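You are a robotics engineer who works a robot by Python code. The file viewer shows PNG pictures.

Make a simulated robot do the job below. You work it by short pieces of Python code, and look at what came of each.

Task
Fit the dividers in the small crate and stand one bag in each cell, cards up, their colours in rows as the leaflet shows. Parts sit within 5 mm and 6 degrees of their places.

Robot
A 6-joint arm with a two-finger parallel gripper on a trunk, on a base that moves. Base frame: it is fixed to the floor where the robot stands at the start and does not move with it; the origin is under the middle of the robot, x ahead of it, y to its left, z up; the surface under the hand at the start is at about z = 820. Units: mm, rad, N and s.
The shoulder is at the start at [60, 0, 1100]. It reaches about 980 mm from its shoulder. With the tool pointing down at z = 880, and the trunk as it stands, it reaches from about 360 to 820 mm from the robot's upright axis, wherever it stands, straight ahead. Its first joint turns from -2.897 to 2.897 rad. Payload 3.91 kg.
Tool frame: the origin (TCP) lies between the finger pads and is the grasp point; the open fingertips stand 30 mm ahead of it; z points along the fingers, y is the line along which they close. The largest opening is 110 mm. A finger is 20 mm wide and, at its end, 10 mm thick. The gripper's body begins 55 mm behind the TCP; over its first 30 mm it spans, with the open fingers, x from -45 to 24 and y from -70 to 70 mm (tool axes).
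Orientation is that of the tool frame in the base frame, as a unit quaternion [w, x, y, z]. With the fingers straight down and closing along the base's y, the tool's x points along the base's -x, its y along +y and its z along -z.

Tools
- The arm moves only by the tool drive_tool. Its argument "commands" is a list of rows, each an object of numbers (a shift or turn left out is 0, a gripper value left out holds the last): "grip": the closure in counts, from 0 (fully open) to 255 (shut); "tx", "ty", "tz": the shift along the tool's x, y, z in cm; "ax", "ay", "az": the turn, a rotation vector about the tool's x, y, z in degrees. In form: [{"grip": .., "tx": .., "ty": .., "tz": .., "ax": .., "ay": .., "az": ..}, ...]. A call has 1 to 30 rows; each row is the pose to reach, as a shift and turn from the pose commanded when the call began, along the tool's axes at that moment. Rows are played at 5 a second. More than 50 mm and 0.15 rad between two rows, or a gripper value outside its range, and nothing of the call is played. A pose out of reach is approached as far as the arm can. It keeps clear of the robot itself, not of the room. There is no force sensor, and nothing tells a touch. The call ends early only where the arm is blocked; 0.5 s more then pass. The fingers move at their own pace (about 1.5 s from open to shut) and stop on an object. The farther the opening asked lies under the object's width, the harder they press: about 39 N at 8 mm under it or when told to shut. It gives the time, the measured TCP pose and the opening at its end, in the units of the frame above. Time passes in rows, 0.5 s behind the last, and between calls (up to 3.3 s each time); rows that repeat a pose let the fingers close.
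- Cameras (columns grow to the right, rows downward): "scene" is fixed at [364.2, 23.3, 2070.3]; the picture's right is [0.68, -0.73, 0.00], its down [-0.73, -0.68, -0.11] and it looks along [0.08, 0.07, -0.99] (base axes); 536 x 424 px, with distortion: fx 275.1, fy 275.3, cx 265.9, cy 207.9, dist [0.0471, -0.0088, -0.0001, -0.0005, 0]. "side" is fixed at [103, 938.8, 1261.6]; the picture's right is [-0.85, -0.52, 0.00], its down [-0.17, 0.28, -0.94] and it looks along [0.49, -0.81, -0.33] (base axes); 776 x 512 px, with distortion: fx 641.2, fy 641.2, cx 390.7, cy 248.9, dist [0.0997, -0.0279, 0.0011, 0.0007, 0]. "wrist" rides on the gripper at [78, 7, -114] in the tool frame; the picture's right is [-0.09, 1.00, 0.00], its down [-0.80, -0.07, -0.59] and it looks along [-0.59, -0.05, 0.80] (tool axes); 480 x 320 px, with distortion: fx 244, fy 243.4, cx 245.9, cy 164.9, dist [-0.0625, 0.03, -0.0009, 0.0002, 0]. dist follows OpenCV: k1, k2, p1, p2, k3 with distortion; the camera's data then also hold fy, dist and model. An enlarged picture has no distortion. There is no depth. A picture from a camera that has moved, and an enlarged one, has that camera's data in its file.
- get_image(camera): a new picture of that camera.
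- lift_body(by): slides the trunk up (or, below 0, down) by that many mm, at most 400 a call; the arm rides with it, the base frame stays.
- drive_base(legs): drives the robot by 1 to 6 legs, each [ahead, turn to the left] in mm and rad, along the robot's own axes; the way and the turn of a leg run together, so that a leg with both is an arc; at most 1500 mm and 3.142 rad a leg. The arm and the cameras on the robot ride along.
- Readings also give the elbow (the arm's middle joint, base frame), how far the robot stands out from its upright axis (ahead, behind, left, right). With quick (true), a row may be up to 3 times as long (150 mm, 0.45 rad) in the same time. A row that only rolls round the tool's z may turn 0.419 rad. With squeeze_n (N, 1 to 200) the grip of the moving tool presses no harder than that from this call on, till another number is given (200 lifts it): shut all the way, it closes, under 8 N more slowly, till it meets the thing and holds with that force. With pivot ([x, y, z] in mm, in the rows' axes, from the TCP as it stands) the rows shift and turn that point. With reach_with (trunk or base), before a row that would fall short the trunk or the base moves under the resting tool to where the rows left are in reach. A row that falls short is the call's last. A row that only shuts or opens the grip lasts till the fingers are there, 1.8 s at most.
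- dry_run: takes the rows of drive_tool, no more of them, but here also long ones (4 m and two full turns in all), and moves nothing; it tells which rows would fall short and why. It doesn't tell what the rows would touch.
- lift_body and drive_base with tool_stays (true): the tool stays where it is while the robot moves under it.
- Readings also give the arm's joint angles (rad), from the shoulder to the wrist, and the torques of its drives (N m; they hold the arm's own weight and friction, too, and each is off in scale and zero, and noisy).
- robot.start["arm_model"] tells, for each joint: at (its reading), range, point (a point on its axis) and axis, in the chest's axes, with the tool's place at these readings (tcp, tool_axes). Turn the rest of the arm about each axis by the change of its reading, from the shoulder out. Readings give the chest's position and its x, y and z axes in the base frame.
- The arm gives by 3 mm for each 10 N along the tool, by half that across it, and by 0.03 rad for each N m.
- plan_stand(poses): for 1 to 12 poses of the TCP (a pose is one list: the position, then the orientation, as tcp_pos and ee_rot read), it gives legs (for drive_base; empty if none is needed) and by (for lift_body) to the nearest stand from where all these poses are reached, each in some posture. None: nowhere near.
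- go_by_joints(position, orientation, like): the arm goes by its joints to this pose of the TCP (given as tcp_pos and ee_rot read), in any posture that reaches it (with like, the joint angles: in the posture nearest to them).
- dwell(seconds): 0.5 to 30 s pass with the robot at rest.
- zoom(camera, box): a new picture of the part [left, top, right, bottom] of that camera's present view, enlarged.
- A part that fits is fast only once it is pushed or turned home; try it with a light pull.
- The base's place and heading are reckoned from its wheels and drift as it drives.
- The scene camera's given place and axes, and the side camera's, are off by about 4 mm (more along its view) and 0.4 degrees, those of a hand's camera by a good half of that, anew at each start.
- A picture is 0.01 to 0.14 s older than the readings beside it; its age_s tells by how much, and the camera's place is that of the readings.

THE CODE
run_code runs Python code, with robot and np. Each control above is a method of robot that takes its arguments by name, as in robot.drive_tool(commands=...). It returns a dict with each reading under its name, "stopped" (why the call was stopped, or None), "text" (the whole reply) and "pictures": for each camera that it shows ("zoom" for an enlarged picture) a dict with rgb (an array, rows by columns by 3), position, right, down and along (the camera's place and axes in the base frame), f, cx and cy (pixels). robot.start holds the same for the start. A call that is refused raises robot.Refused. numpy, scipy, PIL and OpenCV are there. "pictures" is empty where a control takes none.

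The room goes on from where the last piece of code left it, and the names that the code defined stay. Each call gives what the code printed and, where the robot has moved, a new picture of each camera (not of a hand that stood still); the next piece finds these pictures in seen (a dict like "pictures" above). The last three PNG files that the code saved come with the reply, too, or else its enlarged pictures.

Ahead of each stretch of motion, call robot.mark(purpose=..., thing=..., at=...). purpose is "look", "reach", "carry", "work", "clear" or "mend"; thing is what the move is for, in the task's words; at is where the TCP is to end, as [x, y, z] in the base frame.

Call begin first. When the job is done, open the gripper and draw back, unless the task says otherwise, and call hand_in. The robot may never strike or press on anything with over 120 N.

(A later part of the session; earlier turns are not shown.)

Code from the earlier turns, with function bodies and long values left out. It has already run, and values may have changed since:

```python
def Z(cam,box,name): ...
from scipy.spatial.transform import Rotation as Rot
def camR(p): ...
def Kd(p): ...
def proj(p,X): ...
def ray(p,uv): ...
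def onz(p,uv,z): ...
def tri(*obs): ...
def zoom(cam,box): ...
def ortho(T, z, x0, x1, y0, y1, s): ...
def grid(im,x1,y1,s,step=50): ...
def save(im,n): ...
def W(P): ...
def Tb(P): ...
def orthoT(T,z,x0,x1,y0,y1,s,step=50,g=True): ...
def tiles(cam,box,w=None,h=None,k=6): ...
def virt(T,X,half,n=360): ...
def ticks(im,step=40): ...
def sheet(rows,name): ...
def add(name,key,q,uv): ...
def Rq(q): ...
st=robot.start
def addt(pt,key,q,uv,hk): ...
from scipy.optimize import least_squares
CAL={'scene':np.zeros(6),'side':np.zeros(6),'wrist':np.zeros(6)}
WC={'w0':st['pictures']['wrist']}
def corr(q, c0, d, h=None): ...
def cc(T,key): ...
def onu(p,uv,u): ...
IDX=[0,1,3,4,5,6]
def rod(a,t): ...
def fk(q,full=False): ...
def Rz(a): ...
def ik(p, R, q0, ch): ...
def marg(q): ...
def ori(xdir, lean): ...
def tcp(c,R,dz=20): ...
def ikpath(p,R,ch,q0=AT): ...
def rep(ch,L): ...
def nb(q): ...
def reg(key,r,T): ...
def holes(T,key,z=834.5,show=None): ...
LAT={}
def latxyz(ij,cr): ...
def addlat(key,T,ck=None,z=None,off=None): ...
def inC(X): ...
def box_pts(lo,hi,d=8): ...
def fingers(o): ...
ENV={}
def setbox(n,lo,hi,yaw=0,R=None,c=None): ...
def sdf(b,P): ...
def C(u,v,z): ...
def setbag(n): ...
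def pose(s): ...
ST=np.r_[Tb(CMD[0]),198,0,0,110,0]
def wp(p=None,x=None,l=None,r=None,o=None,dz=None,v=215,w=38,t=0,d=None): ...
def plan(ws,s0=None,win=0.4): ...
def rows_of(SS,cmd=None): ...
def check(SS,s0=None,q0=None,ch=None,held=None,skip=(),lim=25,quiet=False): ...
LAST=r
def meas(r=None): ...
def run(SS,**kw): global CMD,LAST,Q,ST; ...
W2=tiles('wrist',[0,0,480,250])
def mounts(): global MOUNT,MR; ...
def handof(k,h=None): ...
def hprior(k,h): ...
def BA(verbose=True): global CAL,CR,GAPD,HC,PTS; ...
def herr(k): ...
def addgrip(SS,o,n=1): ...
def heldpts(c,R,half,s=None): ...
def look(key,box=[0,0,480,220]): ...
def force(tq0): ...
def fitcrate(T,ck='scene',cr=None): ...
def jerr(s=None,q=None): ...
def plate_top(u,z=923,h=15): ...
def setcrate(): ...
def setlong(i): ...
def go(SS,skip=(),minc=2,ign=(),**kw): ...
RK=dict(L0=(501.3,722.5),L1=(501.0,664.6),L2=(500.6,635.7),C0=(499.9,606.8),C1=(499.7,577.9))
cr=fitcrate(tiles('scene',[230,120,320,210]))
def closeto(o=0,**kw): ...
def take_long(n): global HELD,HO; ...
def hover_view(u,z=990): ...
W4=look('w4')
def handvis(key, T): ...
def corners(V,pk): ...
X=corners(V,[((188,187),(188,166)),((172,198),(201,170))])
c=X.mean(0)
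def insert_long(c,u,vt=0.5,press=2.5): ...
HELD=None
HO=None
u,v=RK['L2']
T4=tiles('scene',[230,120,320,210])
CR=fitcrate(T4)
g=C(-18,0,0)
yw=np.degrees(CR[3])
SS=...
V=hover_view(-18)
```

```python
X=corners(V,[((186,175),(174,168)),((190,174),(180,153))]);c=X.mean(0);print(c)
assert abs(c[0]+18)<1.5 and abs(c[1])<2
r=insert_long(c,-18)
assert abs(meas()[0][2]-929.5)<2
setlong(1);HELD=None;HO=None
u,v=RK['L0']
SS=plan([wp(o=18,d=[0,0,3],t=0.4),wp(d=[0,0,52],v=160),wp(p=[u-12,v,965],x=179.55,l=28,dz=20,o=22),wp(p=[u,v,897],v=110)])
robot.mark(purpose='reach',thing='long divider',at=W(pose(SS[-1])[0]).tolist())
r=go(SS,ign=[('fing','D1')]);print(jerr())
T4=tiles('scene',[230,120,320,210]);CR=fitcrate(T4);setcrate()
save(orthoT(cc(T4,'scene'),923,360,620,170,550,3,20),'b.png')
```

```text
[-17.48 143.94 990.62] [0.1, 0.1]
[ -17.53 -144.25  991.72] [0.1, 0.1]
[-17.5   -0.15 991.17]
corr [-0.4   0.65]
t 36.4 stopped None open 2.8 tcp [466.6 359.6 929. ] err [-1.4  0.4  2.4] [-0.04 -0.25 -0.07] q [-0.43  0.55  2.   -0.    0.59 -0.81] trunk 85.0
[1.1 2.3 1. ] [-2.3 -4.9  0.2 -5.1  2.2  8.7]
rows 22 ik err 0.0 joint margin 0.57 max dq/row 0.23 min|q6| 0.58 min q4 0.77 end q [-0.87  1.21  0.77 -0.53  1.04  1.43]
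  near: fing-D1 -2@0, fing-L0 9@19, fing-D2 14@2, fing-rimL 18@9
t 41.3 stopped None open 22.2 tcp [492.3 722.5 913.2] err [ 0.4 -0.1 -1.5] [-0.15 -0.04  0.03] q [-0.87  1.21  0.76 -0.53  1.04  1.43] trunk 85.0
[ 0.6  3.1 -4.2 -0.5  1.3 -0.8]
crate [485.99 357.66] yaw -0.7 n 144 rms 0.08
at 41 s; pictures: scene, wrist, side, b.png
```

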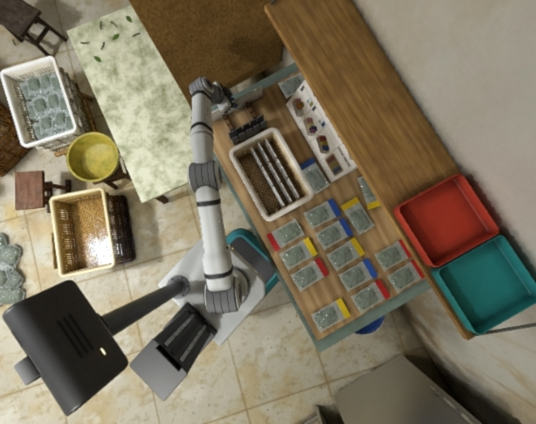

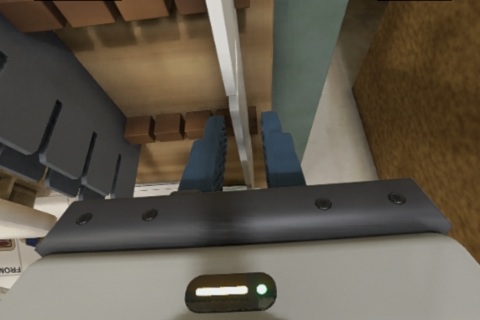

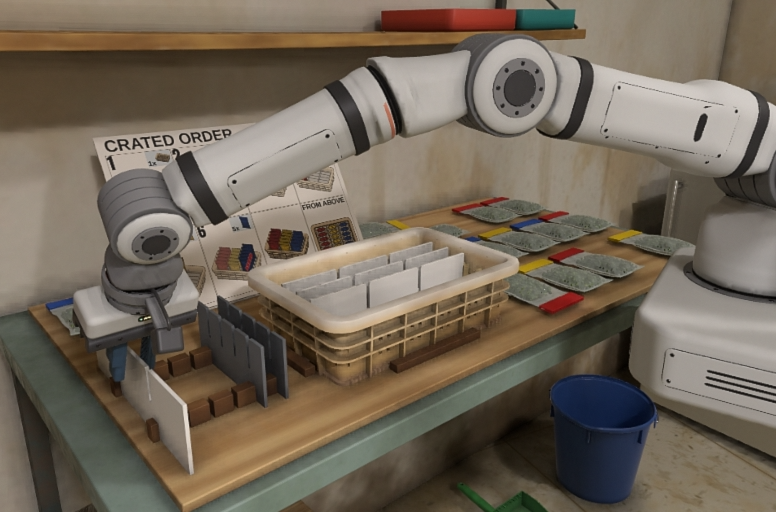

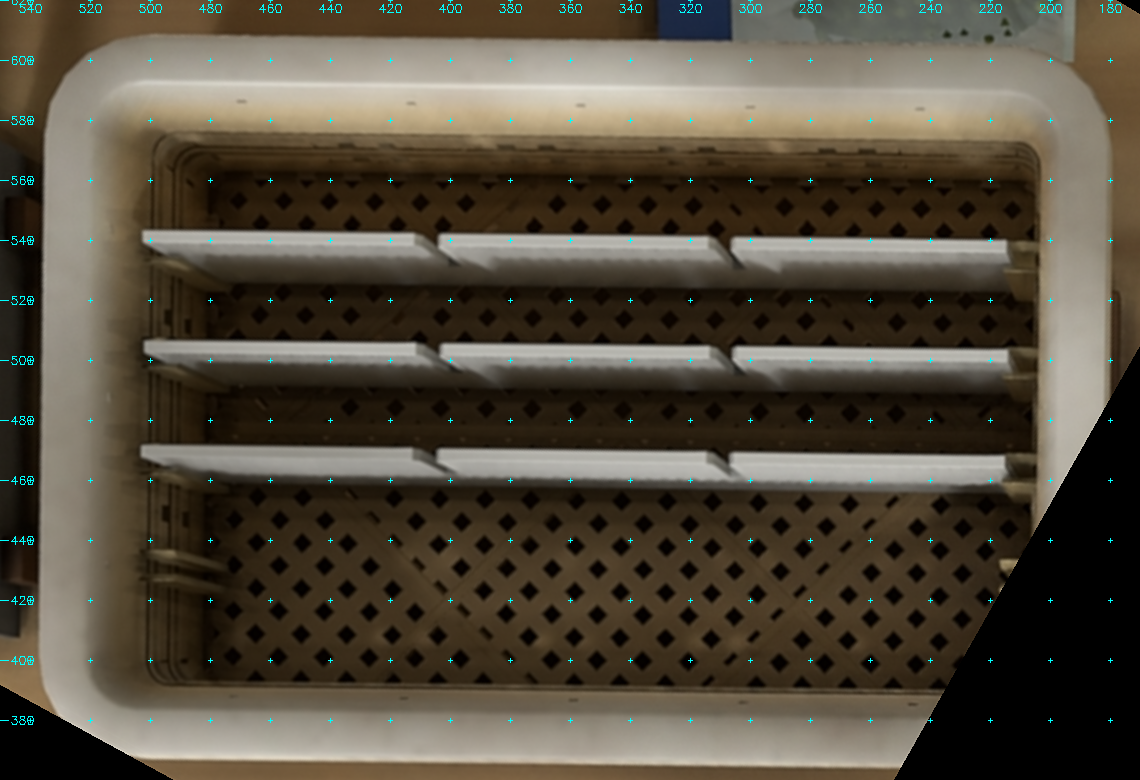

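```python
take_long('L0')
g=C(-54,0,0);yw=np.degrees(CR[3])
SS=plan([wp(d=[0,0,42],v=150),wp(d=[-35,-5,80],v=170),wp(p=[g[0]+3,g[1]-4,1020],x=90+yw),wp(p=[g[0]+.3,g[1]+.5,996],v=90),wp(p=[g[0]+.3,g[1]+.5,976],v=90)])
robot.mark(purpose='carry',thing='long divider',at=W(pose(SS[-1])[0]+[0,0,-68]).tolist())
r=go(SS,ign=[('held','board'),('held','rackN'),('held','rackF')],minc=1.5);print(jerr())
V=hover_view(-54)
```

```text
t 42.1 stopped None open 2.9 tcp [492.5 722.3 913.6] err [ 0.6 -0.2 -1.1] [-0.15 -0.04  0.03] q [-0.87  1.21  0.76 -0.53  1.04  1.43] trunk 85.0
rows 21 ik err 0.0 joint margin 0.32 max dq/row 0.13 min|q6| 1.05 min q4 0.77 end q [-0.61  0.58  1.8  -0.3   1.19  2.68]
  near: held-rackF -9@0, held-rackN -8@0, held-board 3@0, held-rimL 7@19, held-rimR 8@18, held-table 13@0, held-rimF 21@8, held-rimN 23@13
t 46.6 stopped None open 3.0 tcp [433.3 369.  993.2] err [ 0.9  0.8 -0.5] [-0.1  -0.08 -0.07] q [-0.61  0.58  1.8  -0.3   1.19  2.69] trunk 85.0
[ 1.  -1.5  2.7 -1.3 -2.6  1.2]
at 47 s; pictures: scene, wrist, side, a.png
```

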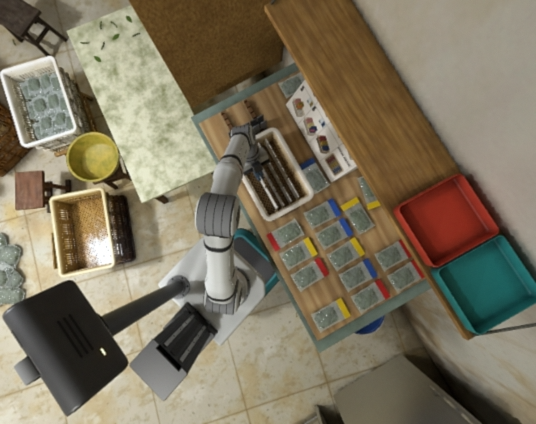

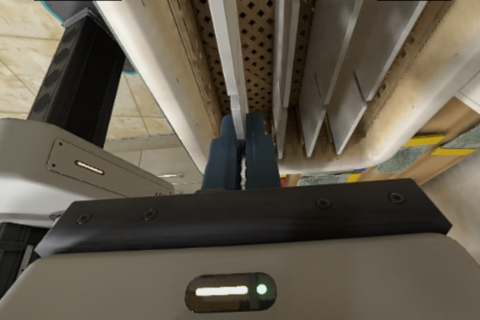

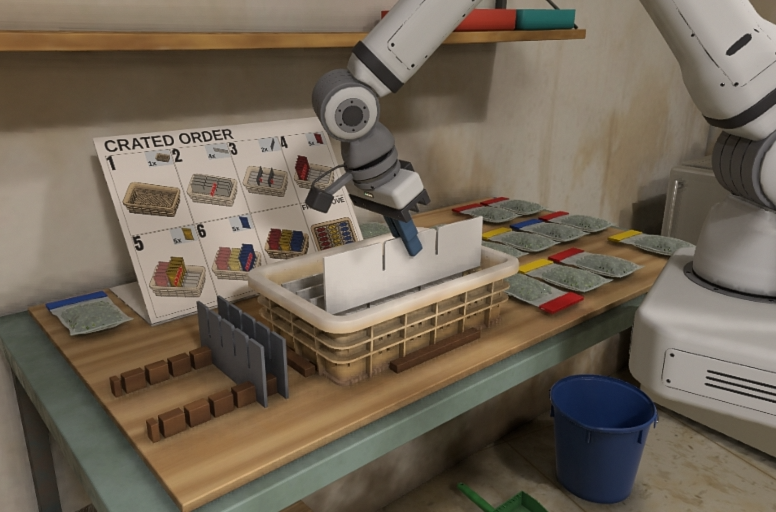

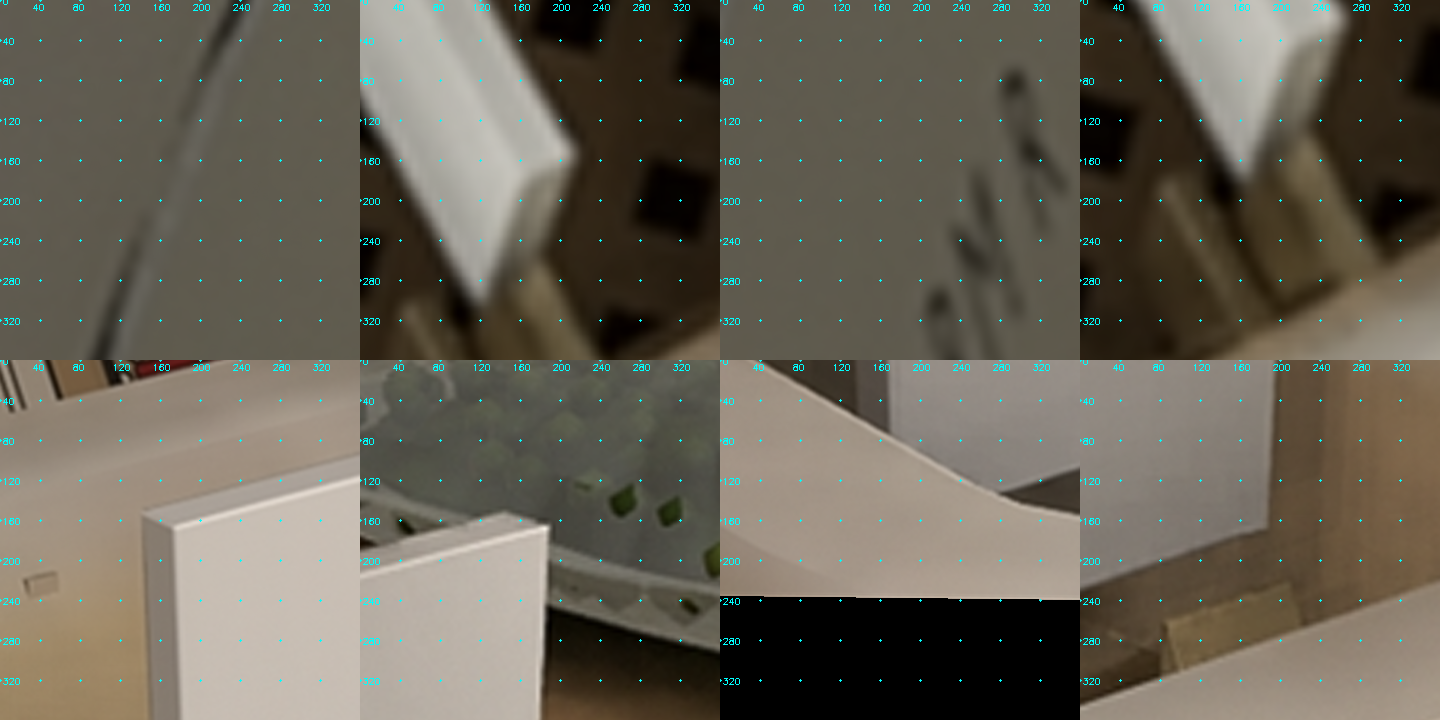

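```python
XR,e=tri((V[0][1],(190,164)),(V[1][1],(166,159)));XR=inC(XR)
o=V[1][0]['position'];d=ray(V[1][0],[(159,158)])[0];ts=np.linspace(400,900,5001);Pp=inC(o+d*ts[:,None]);XL=Pp[np.argmin(np.abs(Pp[:,1]-XR[1]-288.1))]
print(XR,e,XL);c=(XR+XL)/2
assert abs(XL[0]+54)<1.8 and abs(XR[0]+54)<1.5 and abs(c[1])<2
r=insert_long(c,-54)
V=plate_top(-54);sheet(V,'a.png')
```

```text
[ -53.04 -143.56  991.29] [0.0, 0.0] [-52.47 144.56 991.23]
corr [-1.25  0.  ]
t 48.6 stopped None open 3.0 tcp [431.2 367.2 925.4] err [ 0.1 -1.   2.7] [-0.11 -0.04  0.09] q [-0.62  0.7   1.82 -0.32  1.06  2.74] trunk 85.0
[0.7 0.2 6.4] [-0.1 -4.7  1.4 -1.9  2.4  0. ]
at 49 s; pictures: scene, wrist, side, a.png
```

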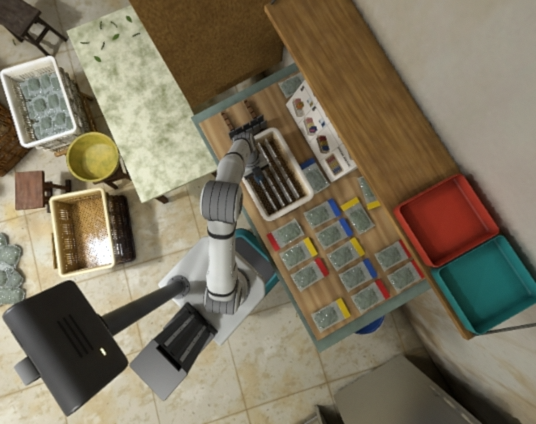

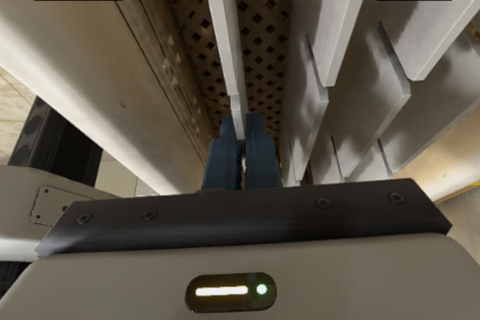

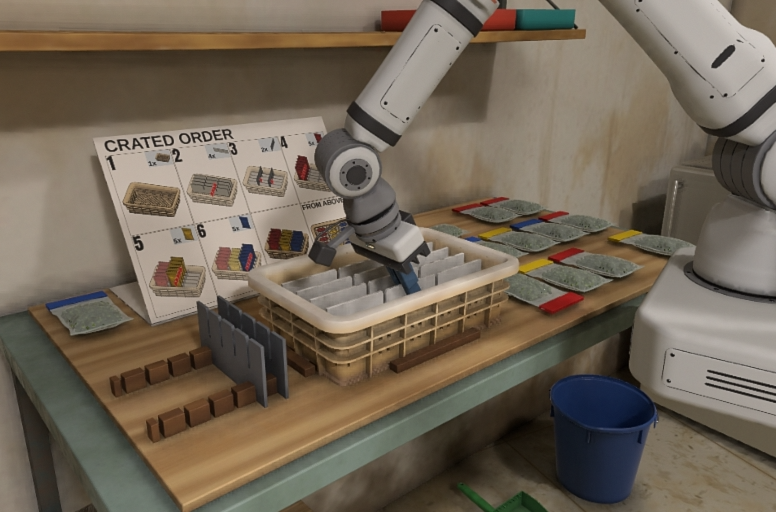

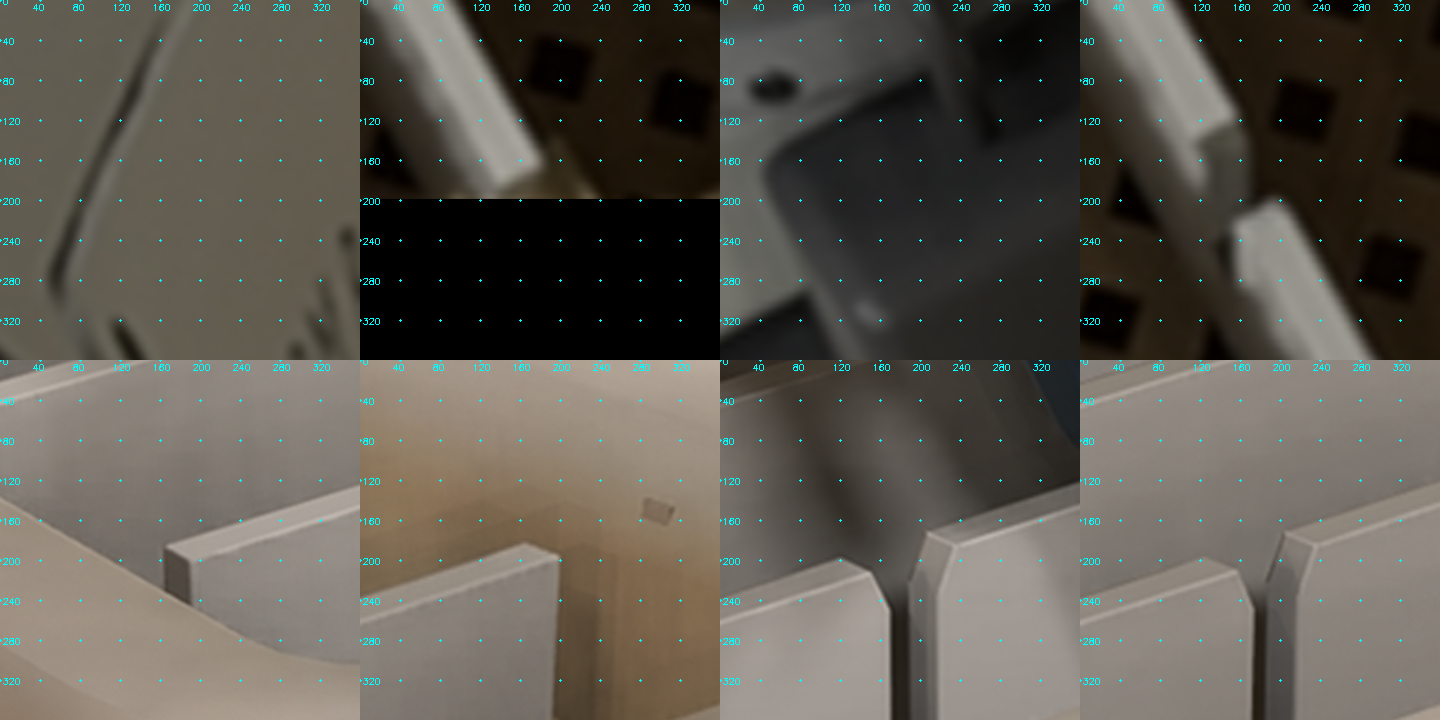

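```python
setlong(0);HELD=None;HO=None
qs_=cc([st['pictures']['scene']],'scene')[0];qw=cc([dict(W2[0])],'w2')[0]
wfull=dict(st['pictures']['wrist']);wfull.update({k:W2[0][k] for k in('position','right','down','along')})
X,e=tri((qs_,(142.5,201.5)),(wfull,(423,118)));print('low table corner',Tb(X),e)
S5=cc(tiles('side',[90,280,310,460]),'side');T5=cc(tiles('scene',[190,85,280,160]),'scene')
V=[[virt(T,W([u,v,857]),25,480) for u,v in((440,679),(560,679),(305,700))] for T in (T5,S5)];sheet(V,'a.png')
save(orthoT(T5,857,290,600,540,800,3.5,20),'b.png')
```

```text
low table corner [-219.88  702.46  365.52] [3.5, 3.5]
at 49 s; pictures: a.png, b.png
```

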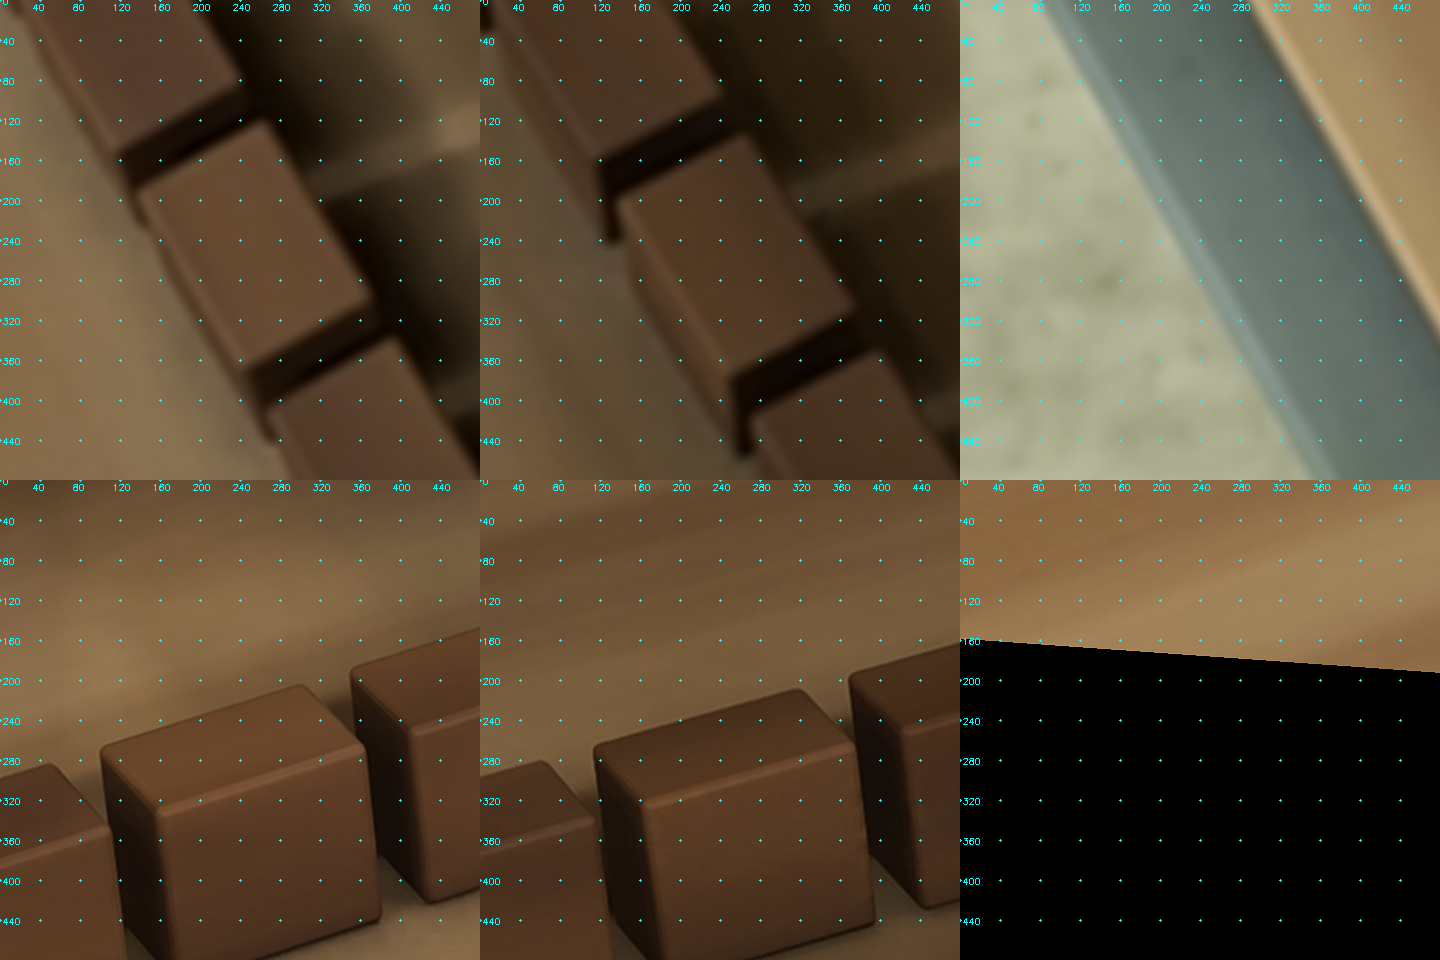

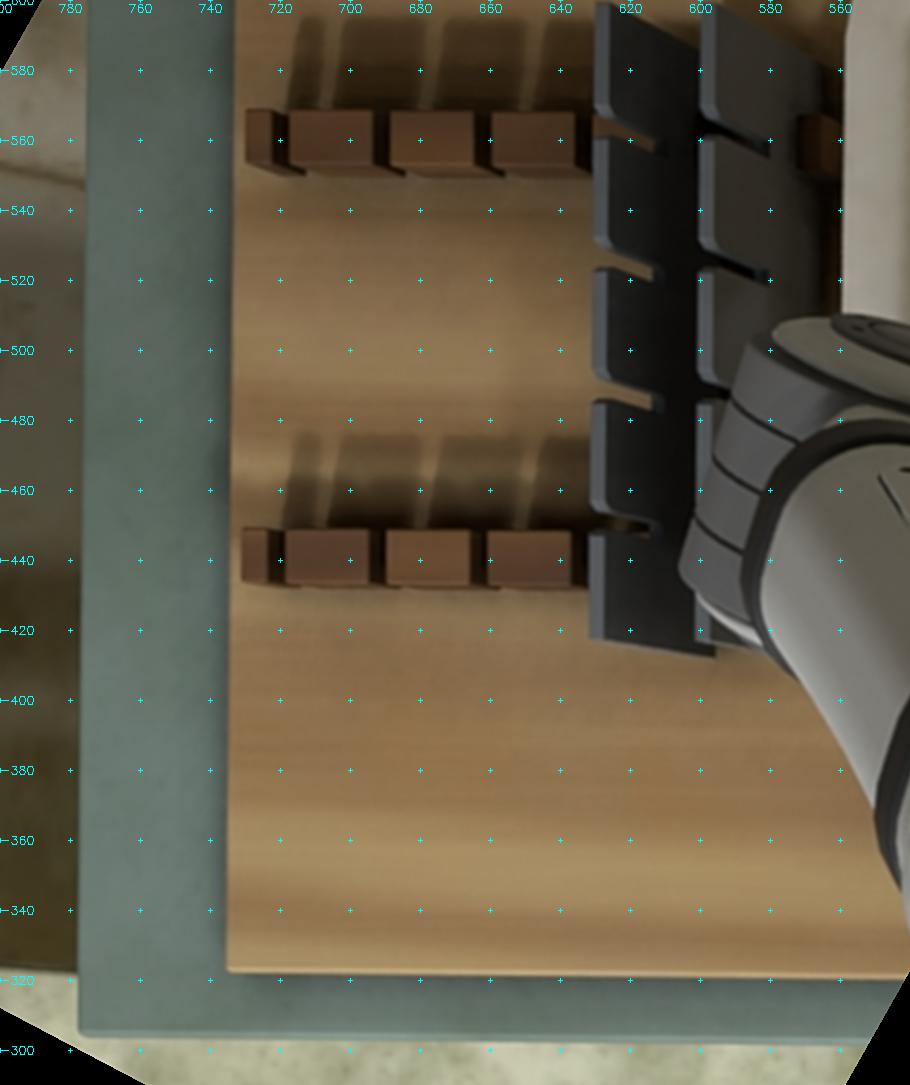

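```python
for i,(a_,b_) in enumerate([((134,189),(160,328)),((136,200),(165,323))]):
    X,e=tri((V[0][i],a_),(V[1][i],b_));print(Tb(X),e)
ZB=853.8
setbox('rackN',(433,563,832),(450,735,ZB));setbox('rackF',(553,562,832),(570,734,ZB))
setbox('board',(319,-350,800),(920,742,832));setbox('table',(300,-398,760),(925,790,821))
def cross_reach(n,first):
    u,v=RK[n];ue=u-86.6;v0=v+0.6
    pre=[wp(o=18,d=[0,0,3],t=0.4),wp(d=[0,0,50],v=160)]
    return pre+[wp(p=[ue-25,v0,975],x=179.55,l=70,r=-165,dz=20,o=16),wp(p=[ue-32,v0,884],l=90,r=-180,v=150),wp(p=[ue+12,v0,884],v=90)]
SS=plan(cross_reach('C0',True));qs,b,e=check(SS);print(qs[::2][:,IDX].round(2))
```

```text
[433.56 691.42 853.81] [0.0, 0.0]
[553.63 690.27 853.37] [0.1, 0.1]
rows 45 ik err 0.0 joint margin 0.27 max dq/row 0.10 min|q6| 1.05 min q4 1.49 end q [-1.11  1.22  1.49 -1.7   1.51 -0.43]
  near: fing-D0 -2@0, fing-C0 6@42, fing-C1 6@44, body-board 7@42, fing-D1 13@2, fing-rimL 13@24, fing-rimN 14@21, body-table 18@42, body-rimL 18@44, body-rimN 18@44, fing-rackN 20@44
[[-0.62  0.7   1.82 -0.32  1.05  2.73]
 [-0.62  0.68  1.82 -0.32  1.07  2.73]
 [-0.63  0.62  1.8  -0.32  1.16  2.65]
 [-0.67  0.64  1.76 -0.36  1.2   2.46]
 [-0.71  0.66  1.73 -0.4   1.23  2.26]
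 [-0.75  0.69  1.69 -0.45  1.27  2.06]
 [-0.8   0.71  1.66 -0.5   1.29  1.85]
 [-0.84  0.73  1.64 -0.56  1.31  1.65]
 [-0.87  0.75  1.62 -0.61  1.33  1.45]
 [-0.91  0.77  1.6  -0.68  1.34  1.26]
 [-0.95  0.79  1.59 -0.74  1.34  1.06]
 [-0.98  0.8   1.58 -0.8   1.34  0.87]
 [-1.01  0.81  1.58 -0.87  1.34  0.68]
 [-1.04  0.83  1.58 -0.95  1.33  0.5 ]
 [-1.07  0.84  1.58 -1.03  1.31  0.32]
 [-1.09  0.84  1.59 -1.11  1.3   0.15]
 [-1.11  0.85  1.61 -1.19  1.28 -0.01]
 [-1.13  0.86  1.62 -1.29  1.26 -0.17]
 [-1.14  0.86  1.64 -1.38  1.24 -0.32]
 [-1.16  0.95  1.64 -1.5   1.3  -0.38]
 [-1.18  1.15  1.55 -1.61  1.49 -0.4 ]
 [-1.14  1.21  1.5  -1.67  1.52 -0.43]
 [-1.11  1.22  1.49 -1.7   1.51 -0.43]]
at 49 s; pictures: none, as the robot has not moved
```

```python
u,v=RK['C0'];ue=u-86.6;v0=v+0.6
SS=plan([wp(o=18,d=[0,0,3],t=0.4),wp(d=[0,0,68],v=170),wp(p=[ue-35,v0,985],x=179.55,l=72,r=-168,dz=20,o=16,w=66),wp(p=[ue-32,v0,885],l=90,r=-180,v=130)])
print(robot.dry_run(commands=rows_of(SS))['text'])
robot.mark(purpose='reach',thing='cross divider',at=W([ue-8,v0,884]).tolist())
r=go(SS,ign=[('fing','D0')],quick=True);print(jerr())
T4=tiles('scene',[230,120,320,210]);CR=fitcrate(T4);setcrate()
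save(orthoT(cc(T4,'scene'),923,360,620,170,550,3,20),'b.png')
```

```text
would fall short: row 20, 21, 22, 23, 24, 25, 26, 27, 28, 29, 30 (row 20: joint 6 at its end (1 is at the shoulder); short by 6.0 mm and 2.88 rad; another posture of the arm reaches the last pose; with reach_with the robot looks for a place from which the rows are in reach)
rows 30 ik err 0.0 joint margin 0.27 max dq/row 0.17 min|q6| 1.05 min q4 1.51 end q [-1.18  1.21  1.51 -1.63  1.54 -0.42]
  near: fing-D0 -2@0, fing-D1 13@2, body-board 15@29, fing-rimN 16@3, body-table 19@29, fing-C0 23@28, fing-C1 24@28
t 55.3 stopped None open 16.0 tcp [360.9 608.1 885.8] err [-0.4  0.5  0.8] [ 0.14  0.18 -0.1 ] q [-1.18  1.2   1.52 -1.63  1.54 -0.42] trunk 85.0
[-1.1 -5.1  7.1  3.7 -2.2  3.8]
crate [485.94 357.61] yaw -0.7 n 110 rms 0.12
at 55 s; pictures: scene, wrist, side, b.png
```

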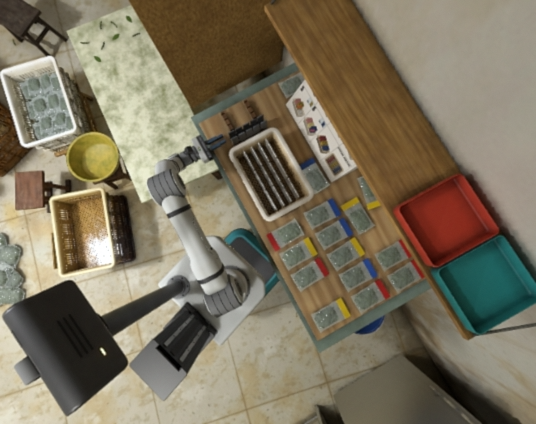

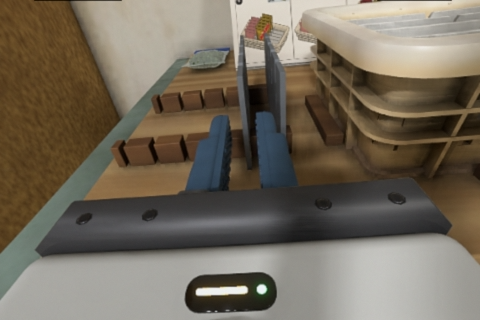

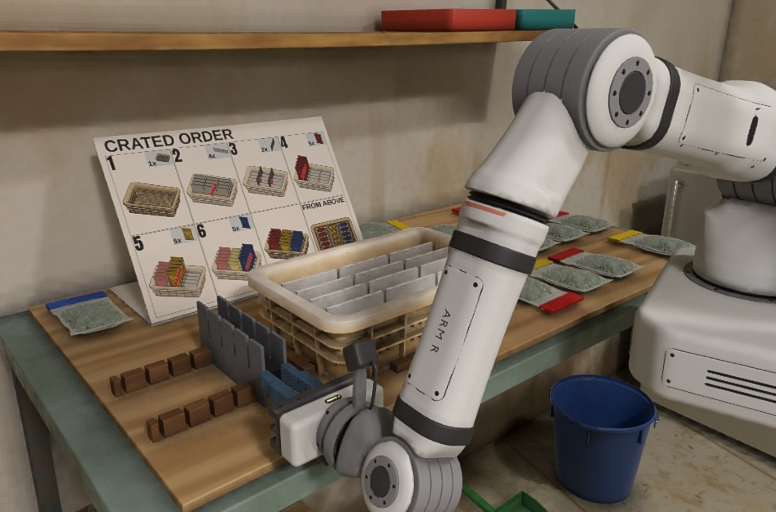

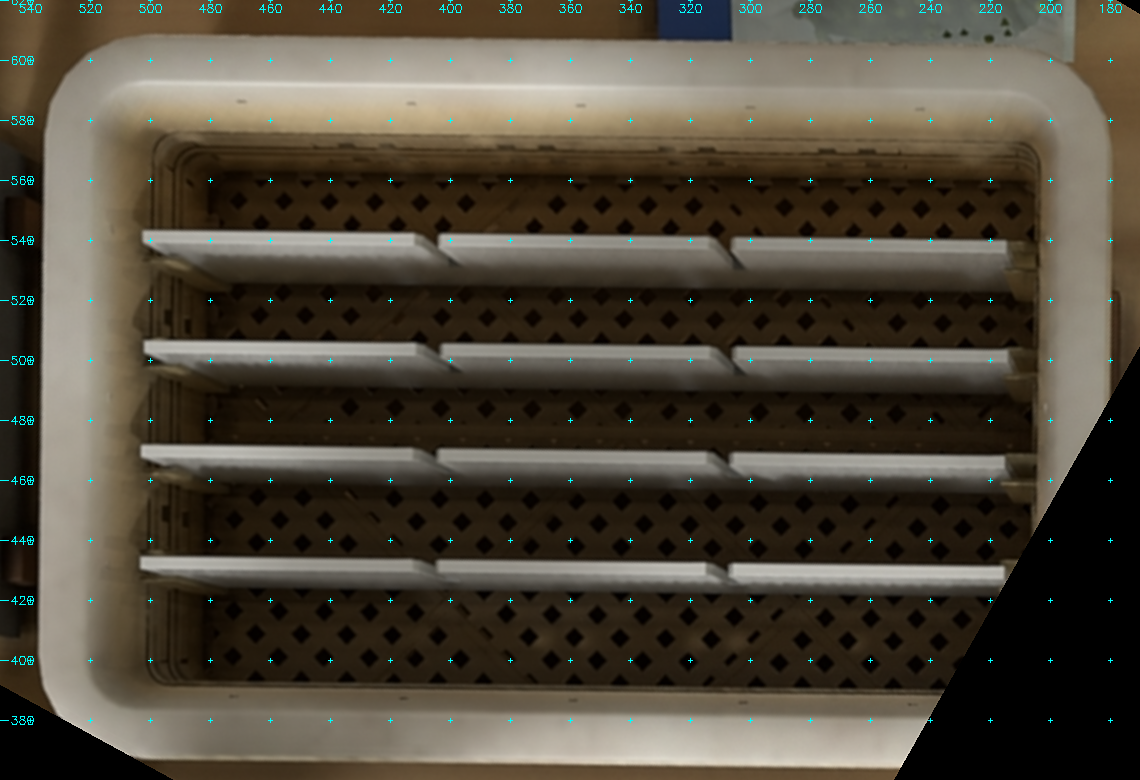

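```python
def rows_unwrapped(SS):
    rows=rows_of(SS);prev=np.zeros(3)
    for r_ in rows:
        a=np.array([r_['ax'],r_['ay'],r_['az']]);n=np.linalg.norm(a)
        if n>90:
            b=a*(n-360)/n
            if np.linalg.norm(b-prev)<np.linalg.norm(a-prev): a=b
        r_['ax'],r_['ay'],r_['az']=map(float,a);prev=a
    return rows
def dry(SS):
    t=robot.dry_run(commands=rows_unwrapped(SS))['text'];print(t);return t.startswith('every row')
SS=addgrip(plan([wp(p=[ue+12,v0-.2,884],v=90)]),0)
r=go(SS,ign=[('fing','C0')]);assert 0.3<r['opening']<5
HELD=heldpts([u,v,871.8],Rz(np.radians(-.45)),(86.6,2,40));HO=4;del ENV['C0']
hgrip=meas()[0][2]-831.8;zs=ZB+80-hgrip;print(hgrip,zs)
uS=ue+12-22
SS=plan([wp(d=[0,0,38],v=110),wp(p=[uS,651,938],v=130),wp(r=0,w=70),wp(p=[uS,651,zs+6],v=110),wp(p=[uS,651,zs-0.6],v=25)])
qs,b,e=check(SS);dry(SS)
```

```text
rows 6 ik err 0.0 joint margin 0.47 max dq/row 0.03 min|q6| 1.51 min q4 1.49 end q [-1.11  1.22  1.49 -1.7   1.51 -0.43]
  near: fing-C0 -2@5, fing-C1 6@4, body-board 7@4, body-table 18@4, body-rimN 18@4, body-rimL 18@4, fing-rackN 20@4
t 57.3 stopped None open 2.8 tcp [404.4 605.9 883.8] err [-0.9 -1.4 -0.2] [-0.06 -0.17 -0.02] q [-1.11  1.22  1.49 -1.7   1.52 -0.43] trunk 85.0
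52.0 881.8
rows 23 ik err 0.0 joint margin 0.41 max dq/row 0.24 min|q6| 1.51 min q4 1.31 end q [-1.15  1.28  1.31 -1.65  1.52  2.6 ]
  near: held-rackF -7@1, held-rackN -5@1, held-board 2@0, body-board 10@0, fing-C1 11@0, held-table 13@0, body-rimN 18@0, body-rimL 18@0, body-table 20@19, fing-rackN 23@0, held-C1 25@0
every row is in reach
at 57 s; pictures: scene, wrist, side
```

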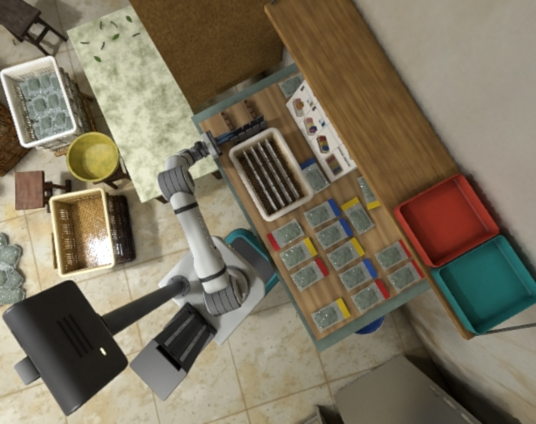

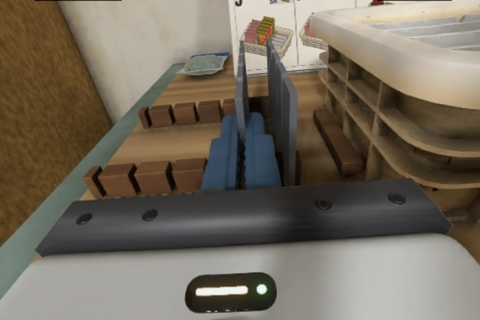

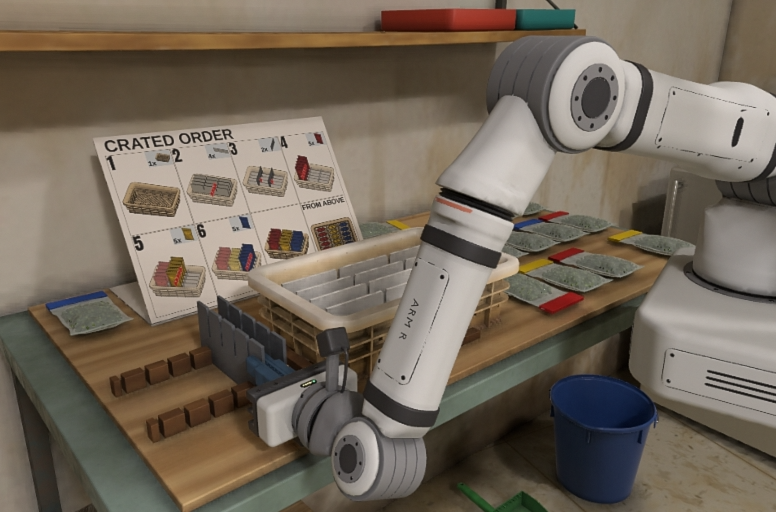

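```python
robot.mark(purpose='carry',thing='cross divider',at=W(pose(SS[-1])[0]).tolist())
r=go(SS,ign=[('held','rackN'),('held','rackF'),('held','board')],quick=True);print(jerr())
S5=cc(tiles('side',[130,260,300,440]),'side');T5=cc(tiles('scene',[200,90,280,160]),'scene')
pc=np.array([uS-12+86.6,650.4])
V=[[virt(T,W([pc[0]+du,pc[1],z]),18,360) for du,z in((-86.6,934),(86.6,934),(-40,856),(80,856))] for T in (T5,S5)];sheet(V,'a.png')
```

```text
rows 23 ik err 0.0 joint margin 0.41 max dq/row 0.24 min|q6| 1.51 min q4 1.31 end q [-1.15  1.28  1.31 -1.65  1.52  2.6 ]
  near: held-rackF -7@1, held-rackN -5@1, held-board 2@0, body-board 10@0, fing-C1 11@0, held-table 13@0, body-rimN 18@0, body-rimL 18@0, body-table 20@19, fing-rackN 23@0, held-C1 25@0
t 62.0 stopped None open 2.7 tcp [383.3 650.8 882.2] err [-0.  -0.4  1. ] [-0.08 -0.01 -0.18] q [-1.15  1.28  1.31 -1.65  1.52  2.59] trunk 85.0
[-0.3 -0.3 -4.3  2.6  1.8 -5.6]
at 62 s; pictures: scene, wrist, side, a.png
```

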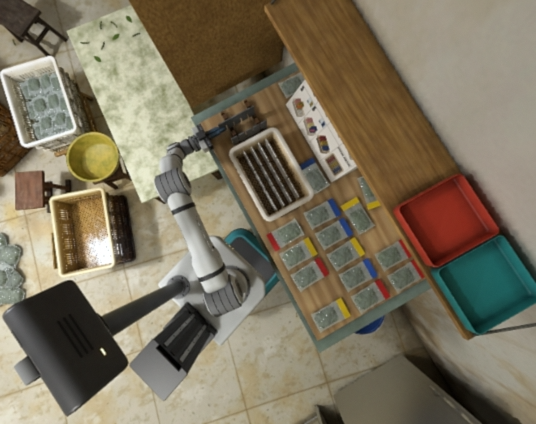

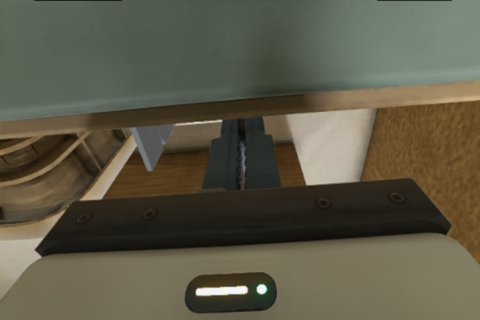

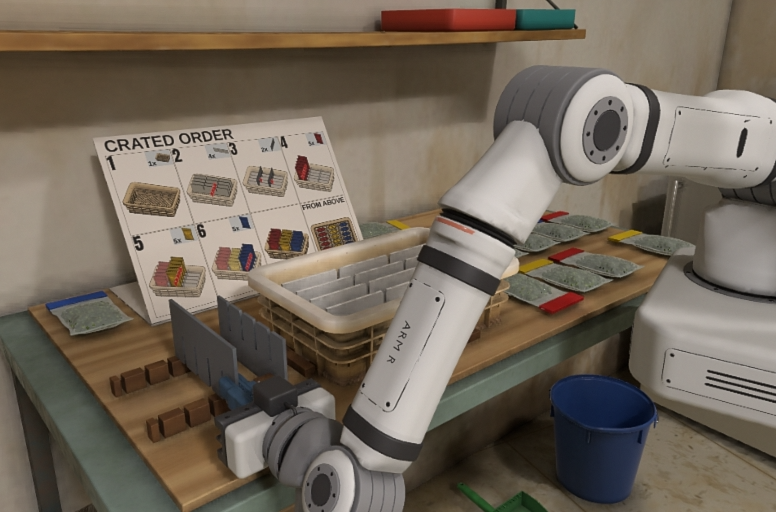

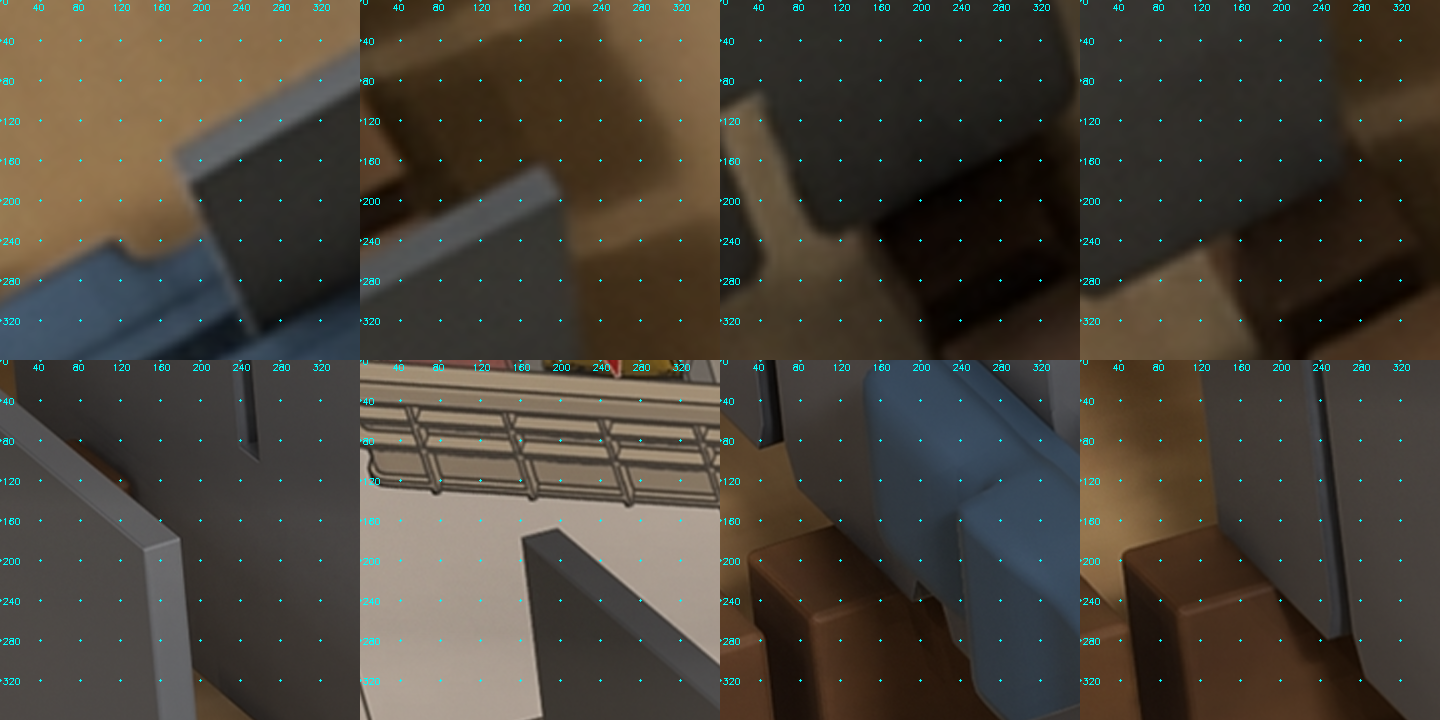

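```python
XN,e1=tri((V[0][0],(182,166)),(V[1][0],(162,184)));XF,e2=tri((V[0][1],(192,180)),(V[1][1],(180,173)));XN=Tb(XN);XF=Tb(XF);print(XN,XF,e1,e2)
def regrip_plan(XN,XF):
    pc=(XN+XF)/2;yw=np.degrees(np.arctan2(*(XF-XN)[[1,0]]))
    return plan([wp(o=16,t=0.5),wp(p=[XN[0]+14,XN[1],915],l=70,w=32,v=90),wp(p=[pc[0],pc[1],ZB+80+7.3-20],x=180+yw,l=0,w=34)]),pc,yw
HELD=None;HO=None
SS,pc,yw=regrip_plan(XN,XF);setbox('C0',(pc[0]-86.6,pc[1]-2,ZB),(pc[0]+86.6,pc[1]+2,ZB+80),yw)
assert dry(SS)
robot.mark(purpose='reach',thing='cross divider',at=W(pose(SS[-1])[0]).tolist())
r=go(SS,ign=[('fing','C0')]);print(jerr())
S5=cc(tiles('side',[130,260,300,440]),'side');T5=cc(tiles('scene',[200,90,280,160]),'scene')
V=[[virt(T,W([pc[0]+du,pc[1],z]),18,360) for du,z in((-86.6,934),(86.6,934),(-40,856),(0,925))] for T in (T5,S5)];sheet(V,'a.png')
```

```text
[392.28 651.84 933.5 ] [565.59 649.76 934.13] [0.1, 0.1] [0.1, 0.1]
every row is in reach
rows 18 ik err 0.0 joint margin 0.41 max dq/row 0.18 min|q6| 0.85 min q4 0.97 end q [-0.72  1.04  0.97  0.    1.13  1.05]
  near: fing-C0 -2@0, body-table 20@0
t 66.0 stopped None open 16.0 tcp [479.7 651.7 941.3] err [0.8 0.9 0.2] [0.11 0.02 0.04] q [-0.72  1.04  0.97  0.    1.13  1.04] trunk 85.0
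[ 0.6  0.6 -3.5  1.9  2.4 -0.8]
at 66 s; pictures: scene, wrist, side, a.png
```

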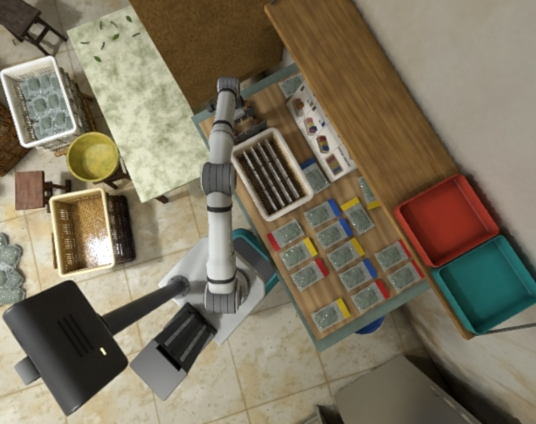

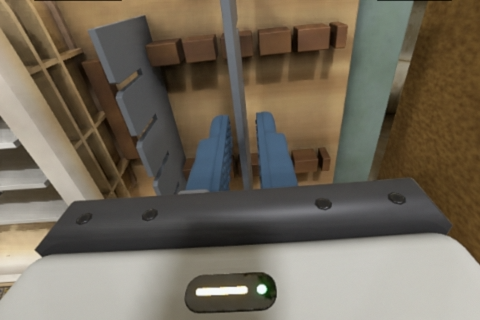

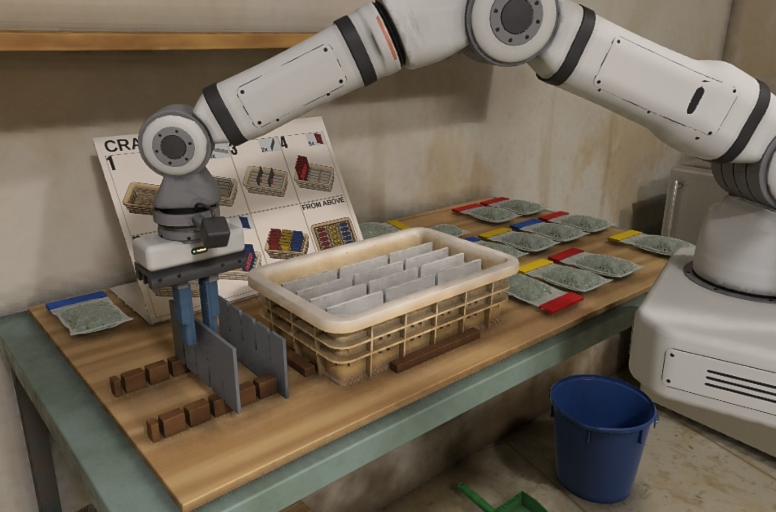

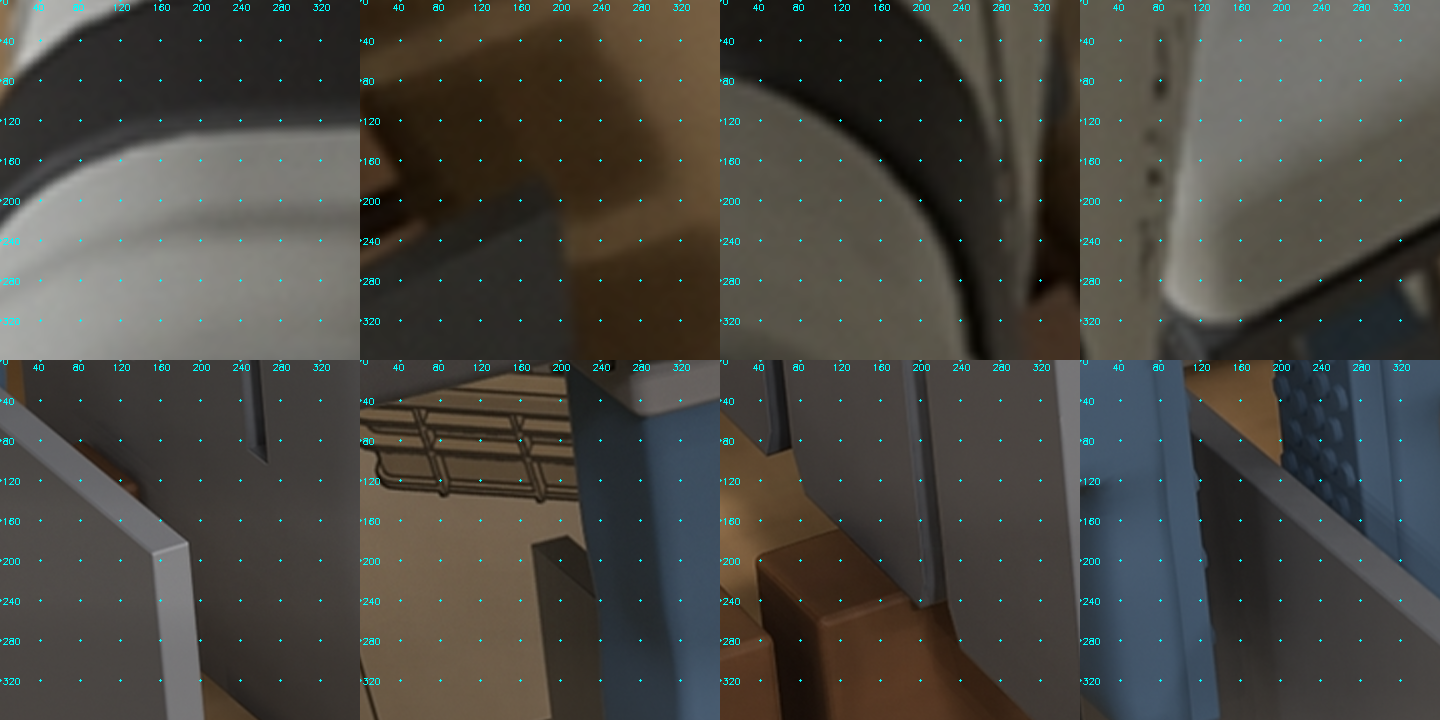

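```python
def cross_carry(n,pc,yw,vv):
    global HELD,HO
    r=closeto(0);assert 0.3<r['opening']<5
    HELD=heldpts([pc[0],pc[1],ZB+40],Rz(np.radians(yw)),(86.6,2,40));HO=4;del ENV[n]
    g=C(0,vv,0);y2=np.degrees(CR[3])
    SS=plan([wp(d=[0,0,30],v=130),wp(d=[0,-12,72],v=190),wp(p=[g[0]+3,g[1]-4,1026],x=180+y2),wp(p=[g[0]+.4,g[1],1010],v=80),wp(p=[g[0]+.4,g[1],996.5],v=80)])
    robot.mark(purpose='carry',thing='cross divider',at=W([g[0],g[1],930]).tolist())
    r=go(SS,ign=[('held','rackN'),('held','rackF')]);print(jerr())
    S_=cc(tiles('side',[260,170,500,320]),'side');T_=cc(tiles('scene',[230,110,325,215]),'scene')
    V=[[virt(T,W(C(uu,vv,zz)),12,360) for uu,zz in((-86.6,1009),(86.6,1009),(-54,926),(54,926))] for T in (T_,S_)];sheet(V,'a.png');return V
V=cross_carry('C0',pc,yw,-47.9)
```

```text
t 67.0 stopped None open 2.7 tcp [478.6 651.3 941.2] err [-0.4  0.5  0.1] [-0.02  0.11  0.04] q [-0.72  1.04  0.97  0.    1.13  1.04] trunk 85.0
rows 15 ik err 0.0 joint margin 0.56 max dq/row 0.17 min|q6| 0.77 min q4 0.96 end q [-0.32  0.36  2.01  0.    0.77  0.64]
  near: held-rackN 3@0, held-rackF 3@0, held-D3 6@14, held-D2 6@14, held-D0 6@14, held-D1 6@14, held-rimF 7@13, held-rimN 8@14, held-rimL 24@6
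t 70.4 stopped None open 2.6 tcp [ 485.4  309.6 1016. ] err [-0.4 -0.1 -0.5] [-0.02  0.11  0.06] q [-0.32  0.36  2.01  0.    0.77  0.64] trunk 85.0
[ 0.4 -1.   1.3  2.   0.1 -2.8]
at 70 s; pictures: scene, wrist, side, a.png
```

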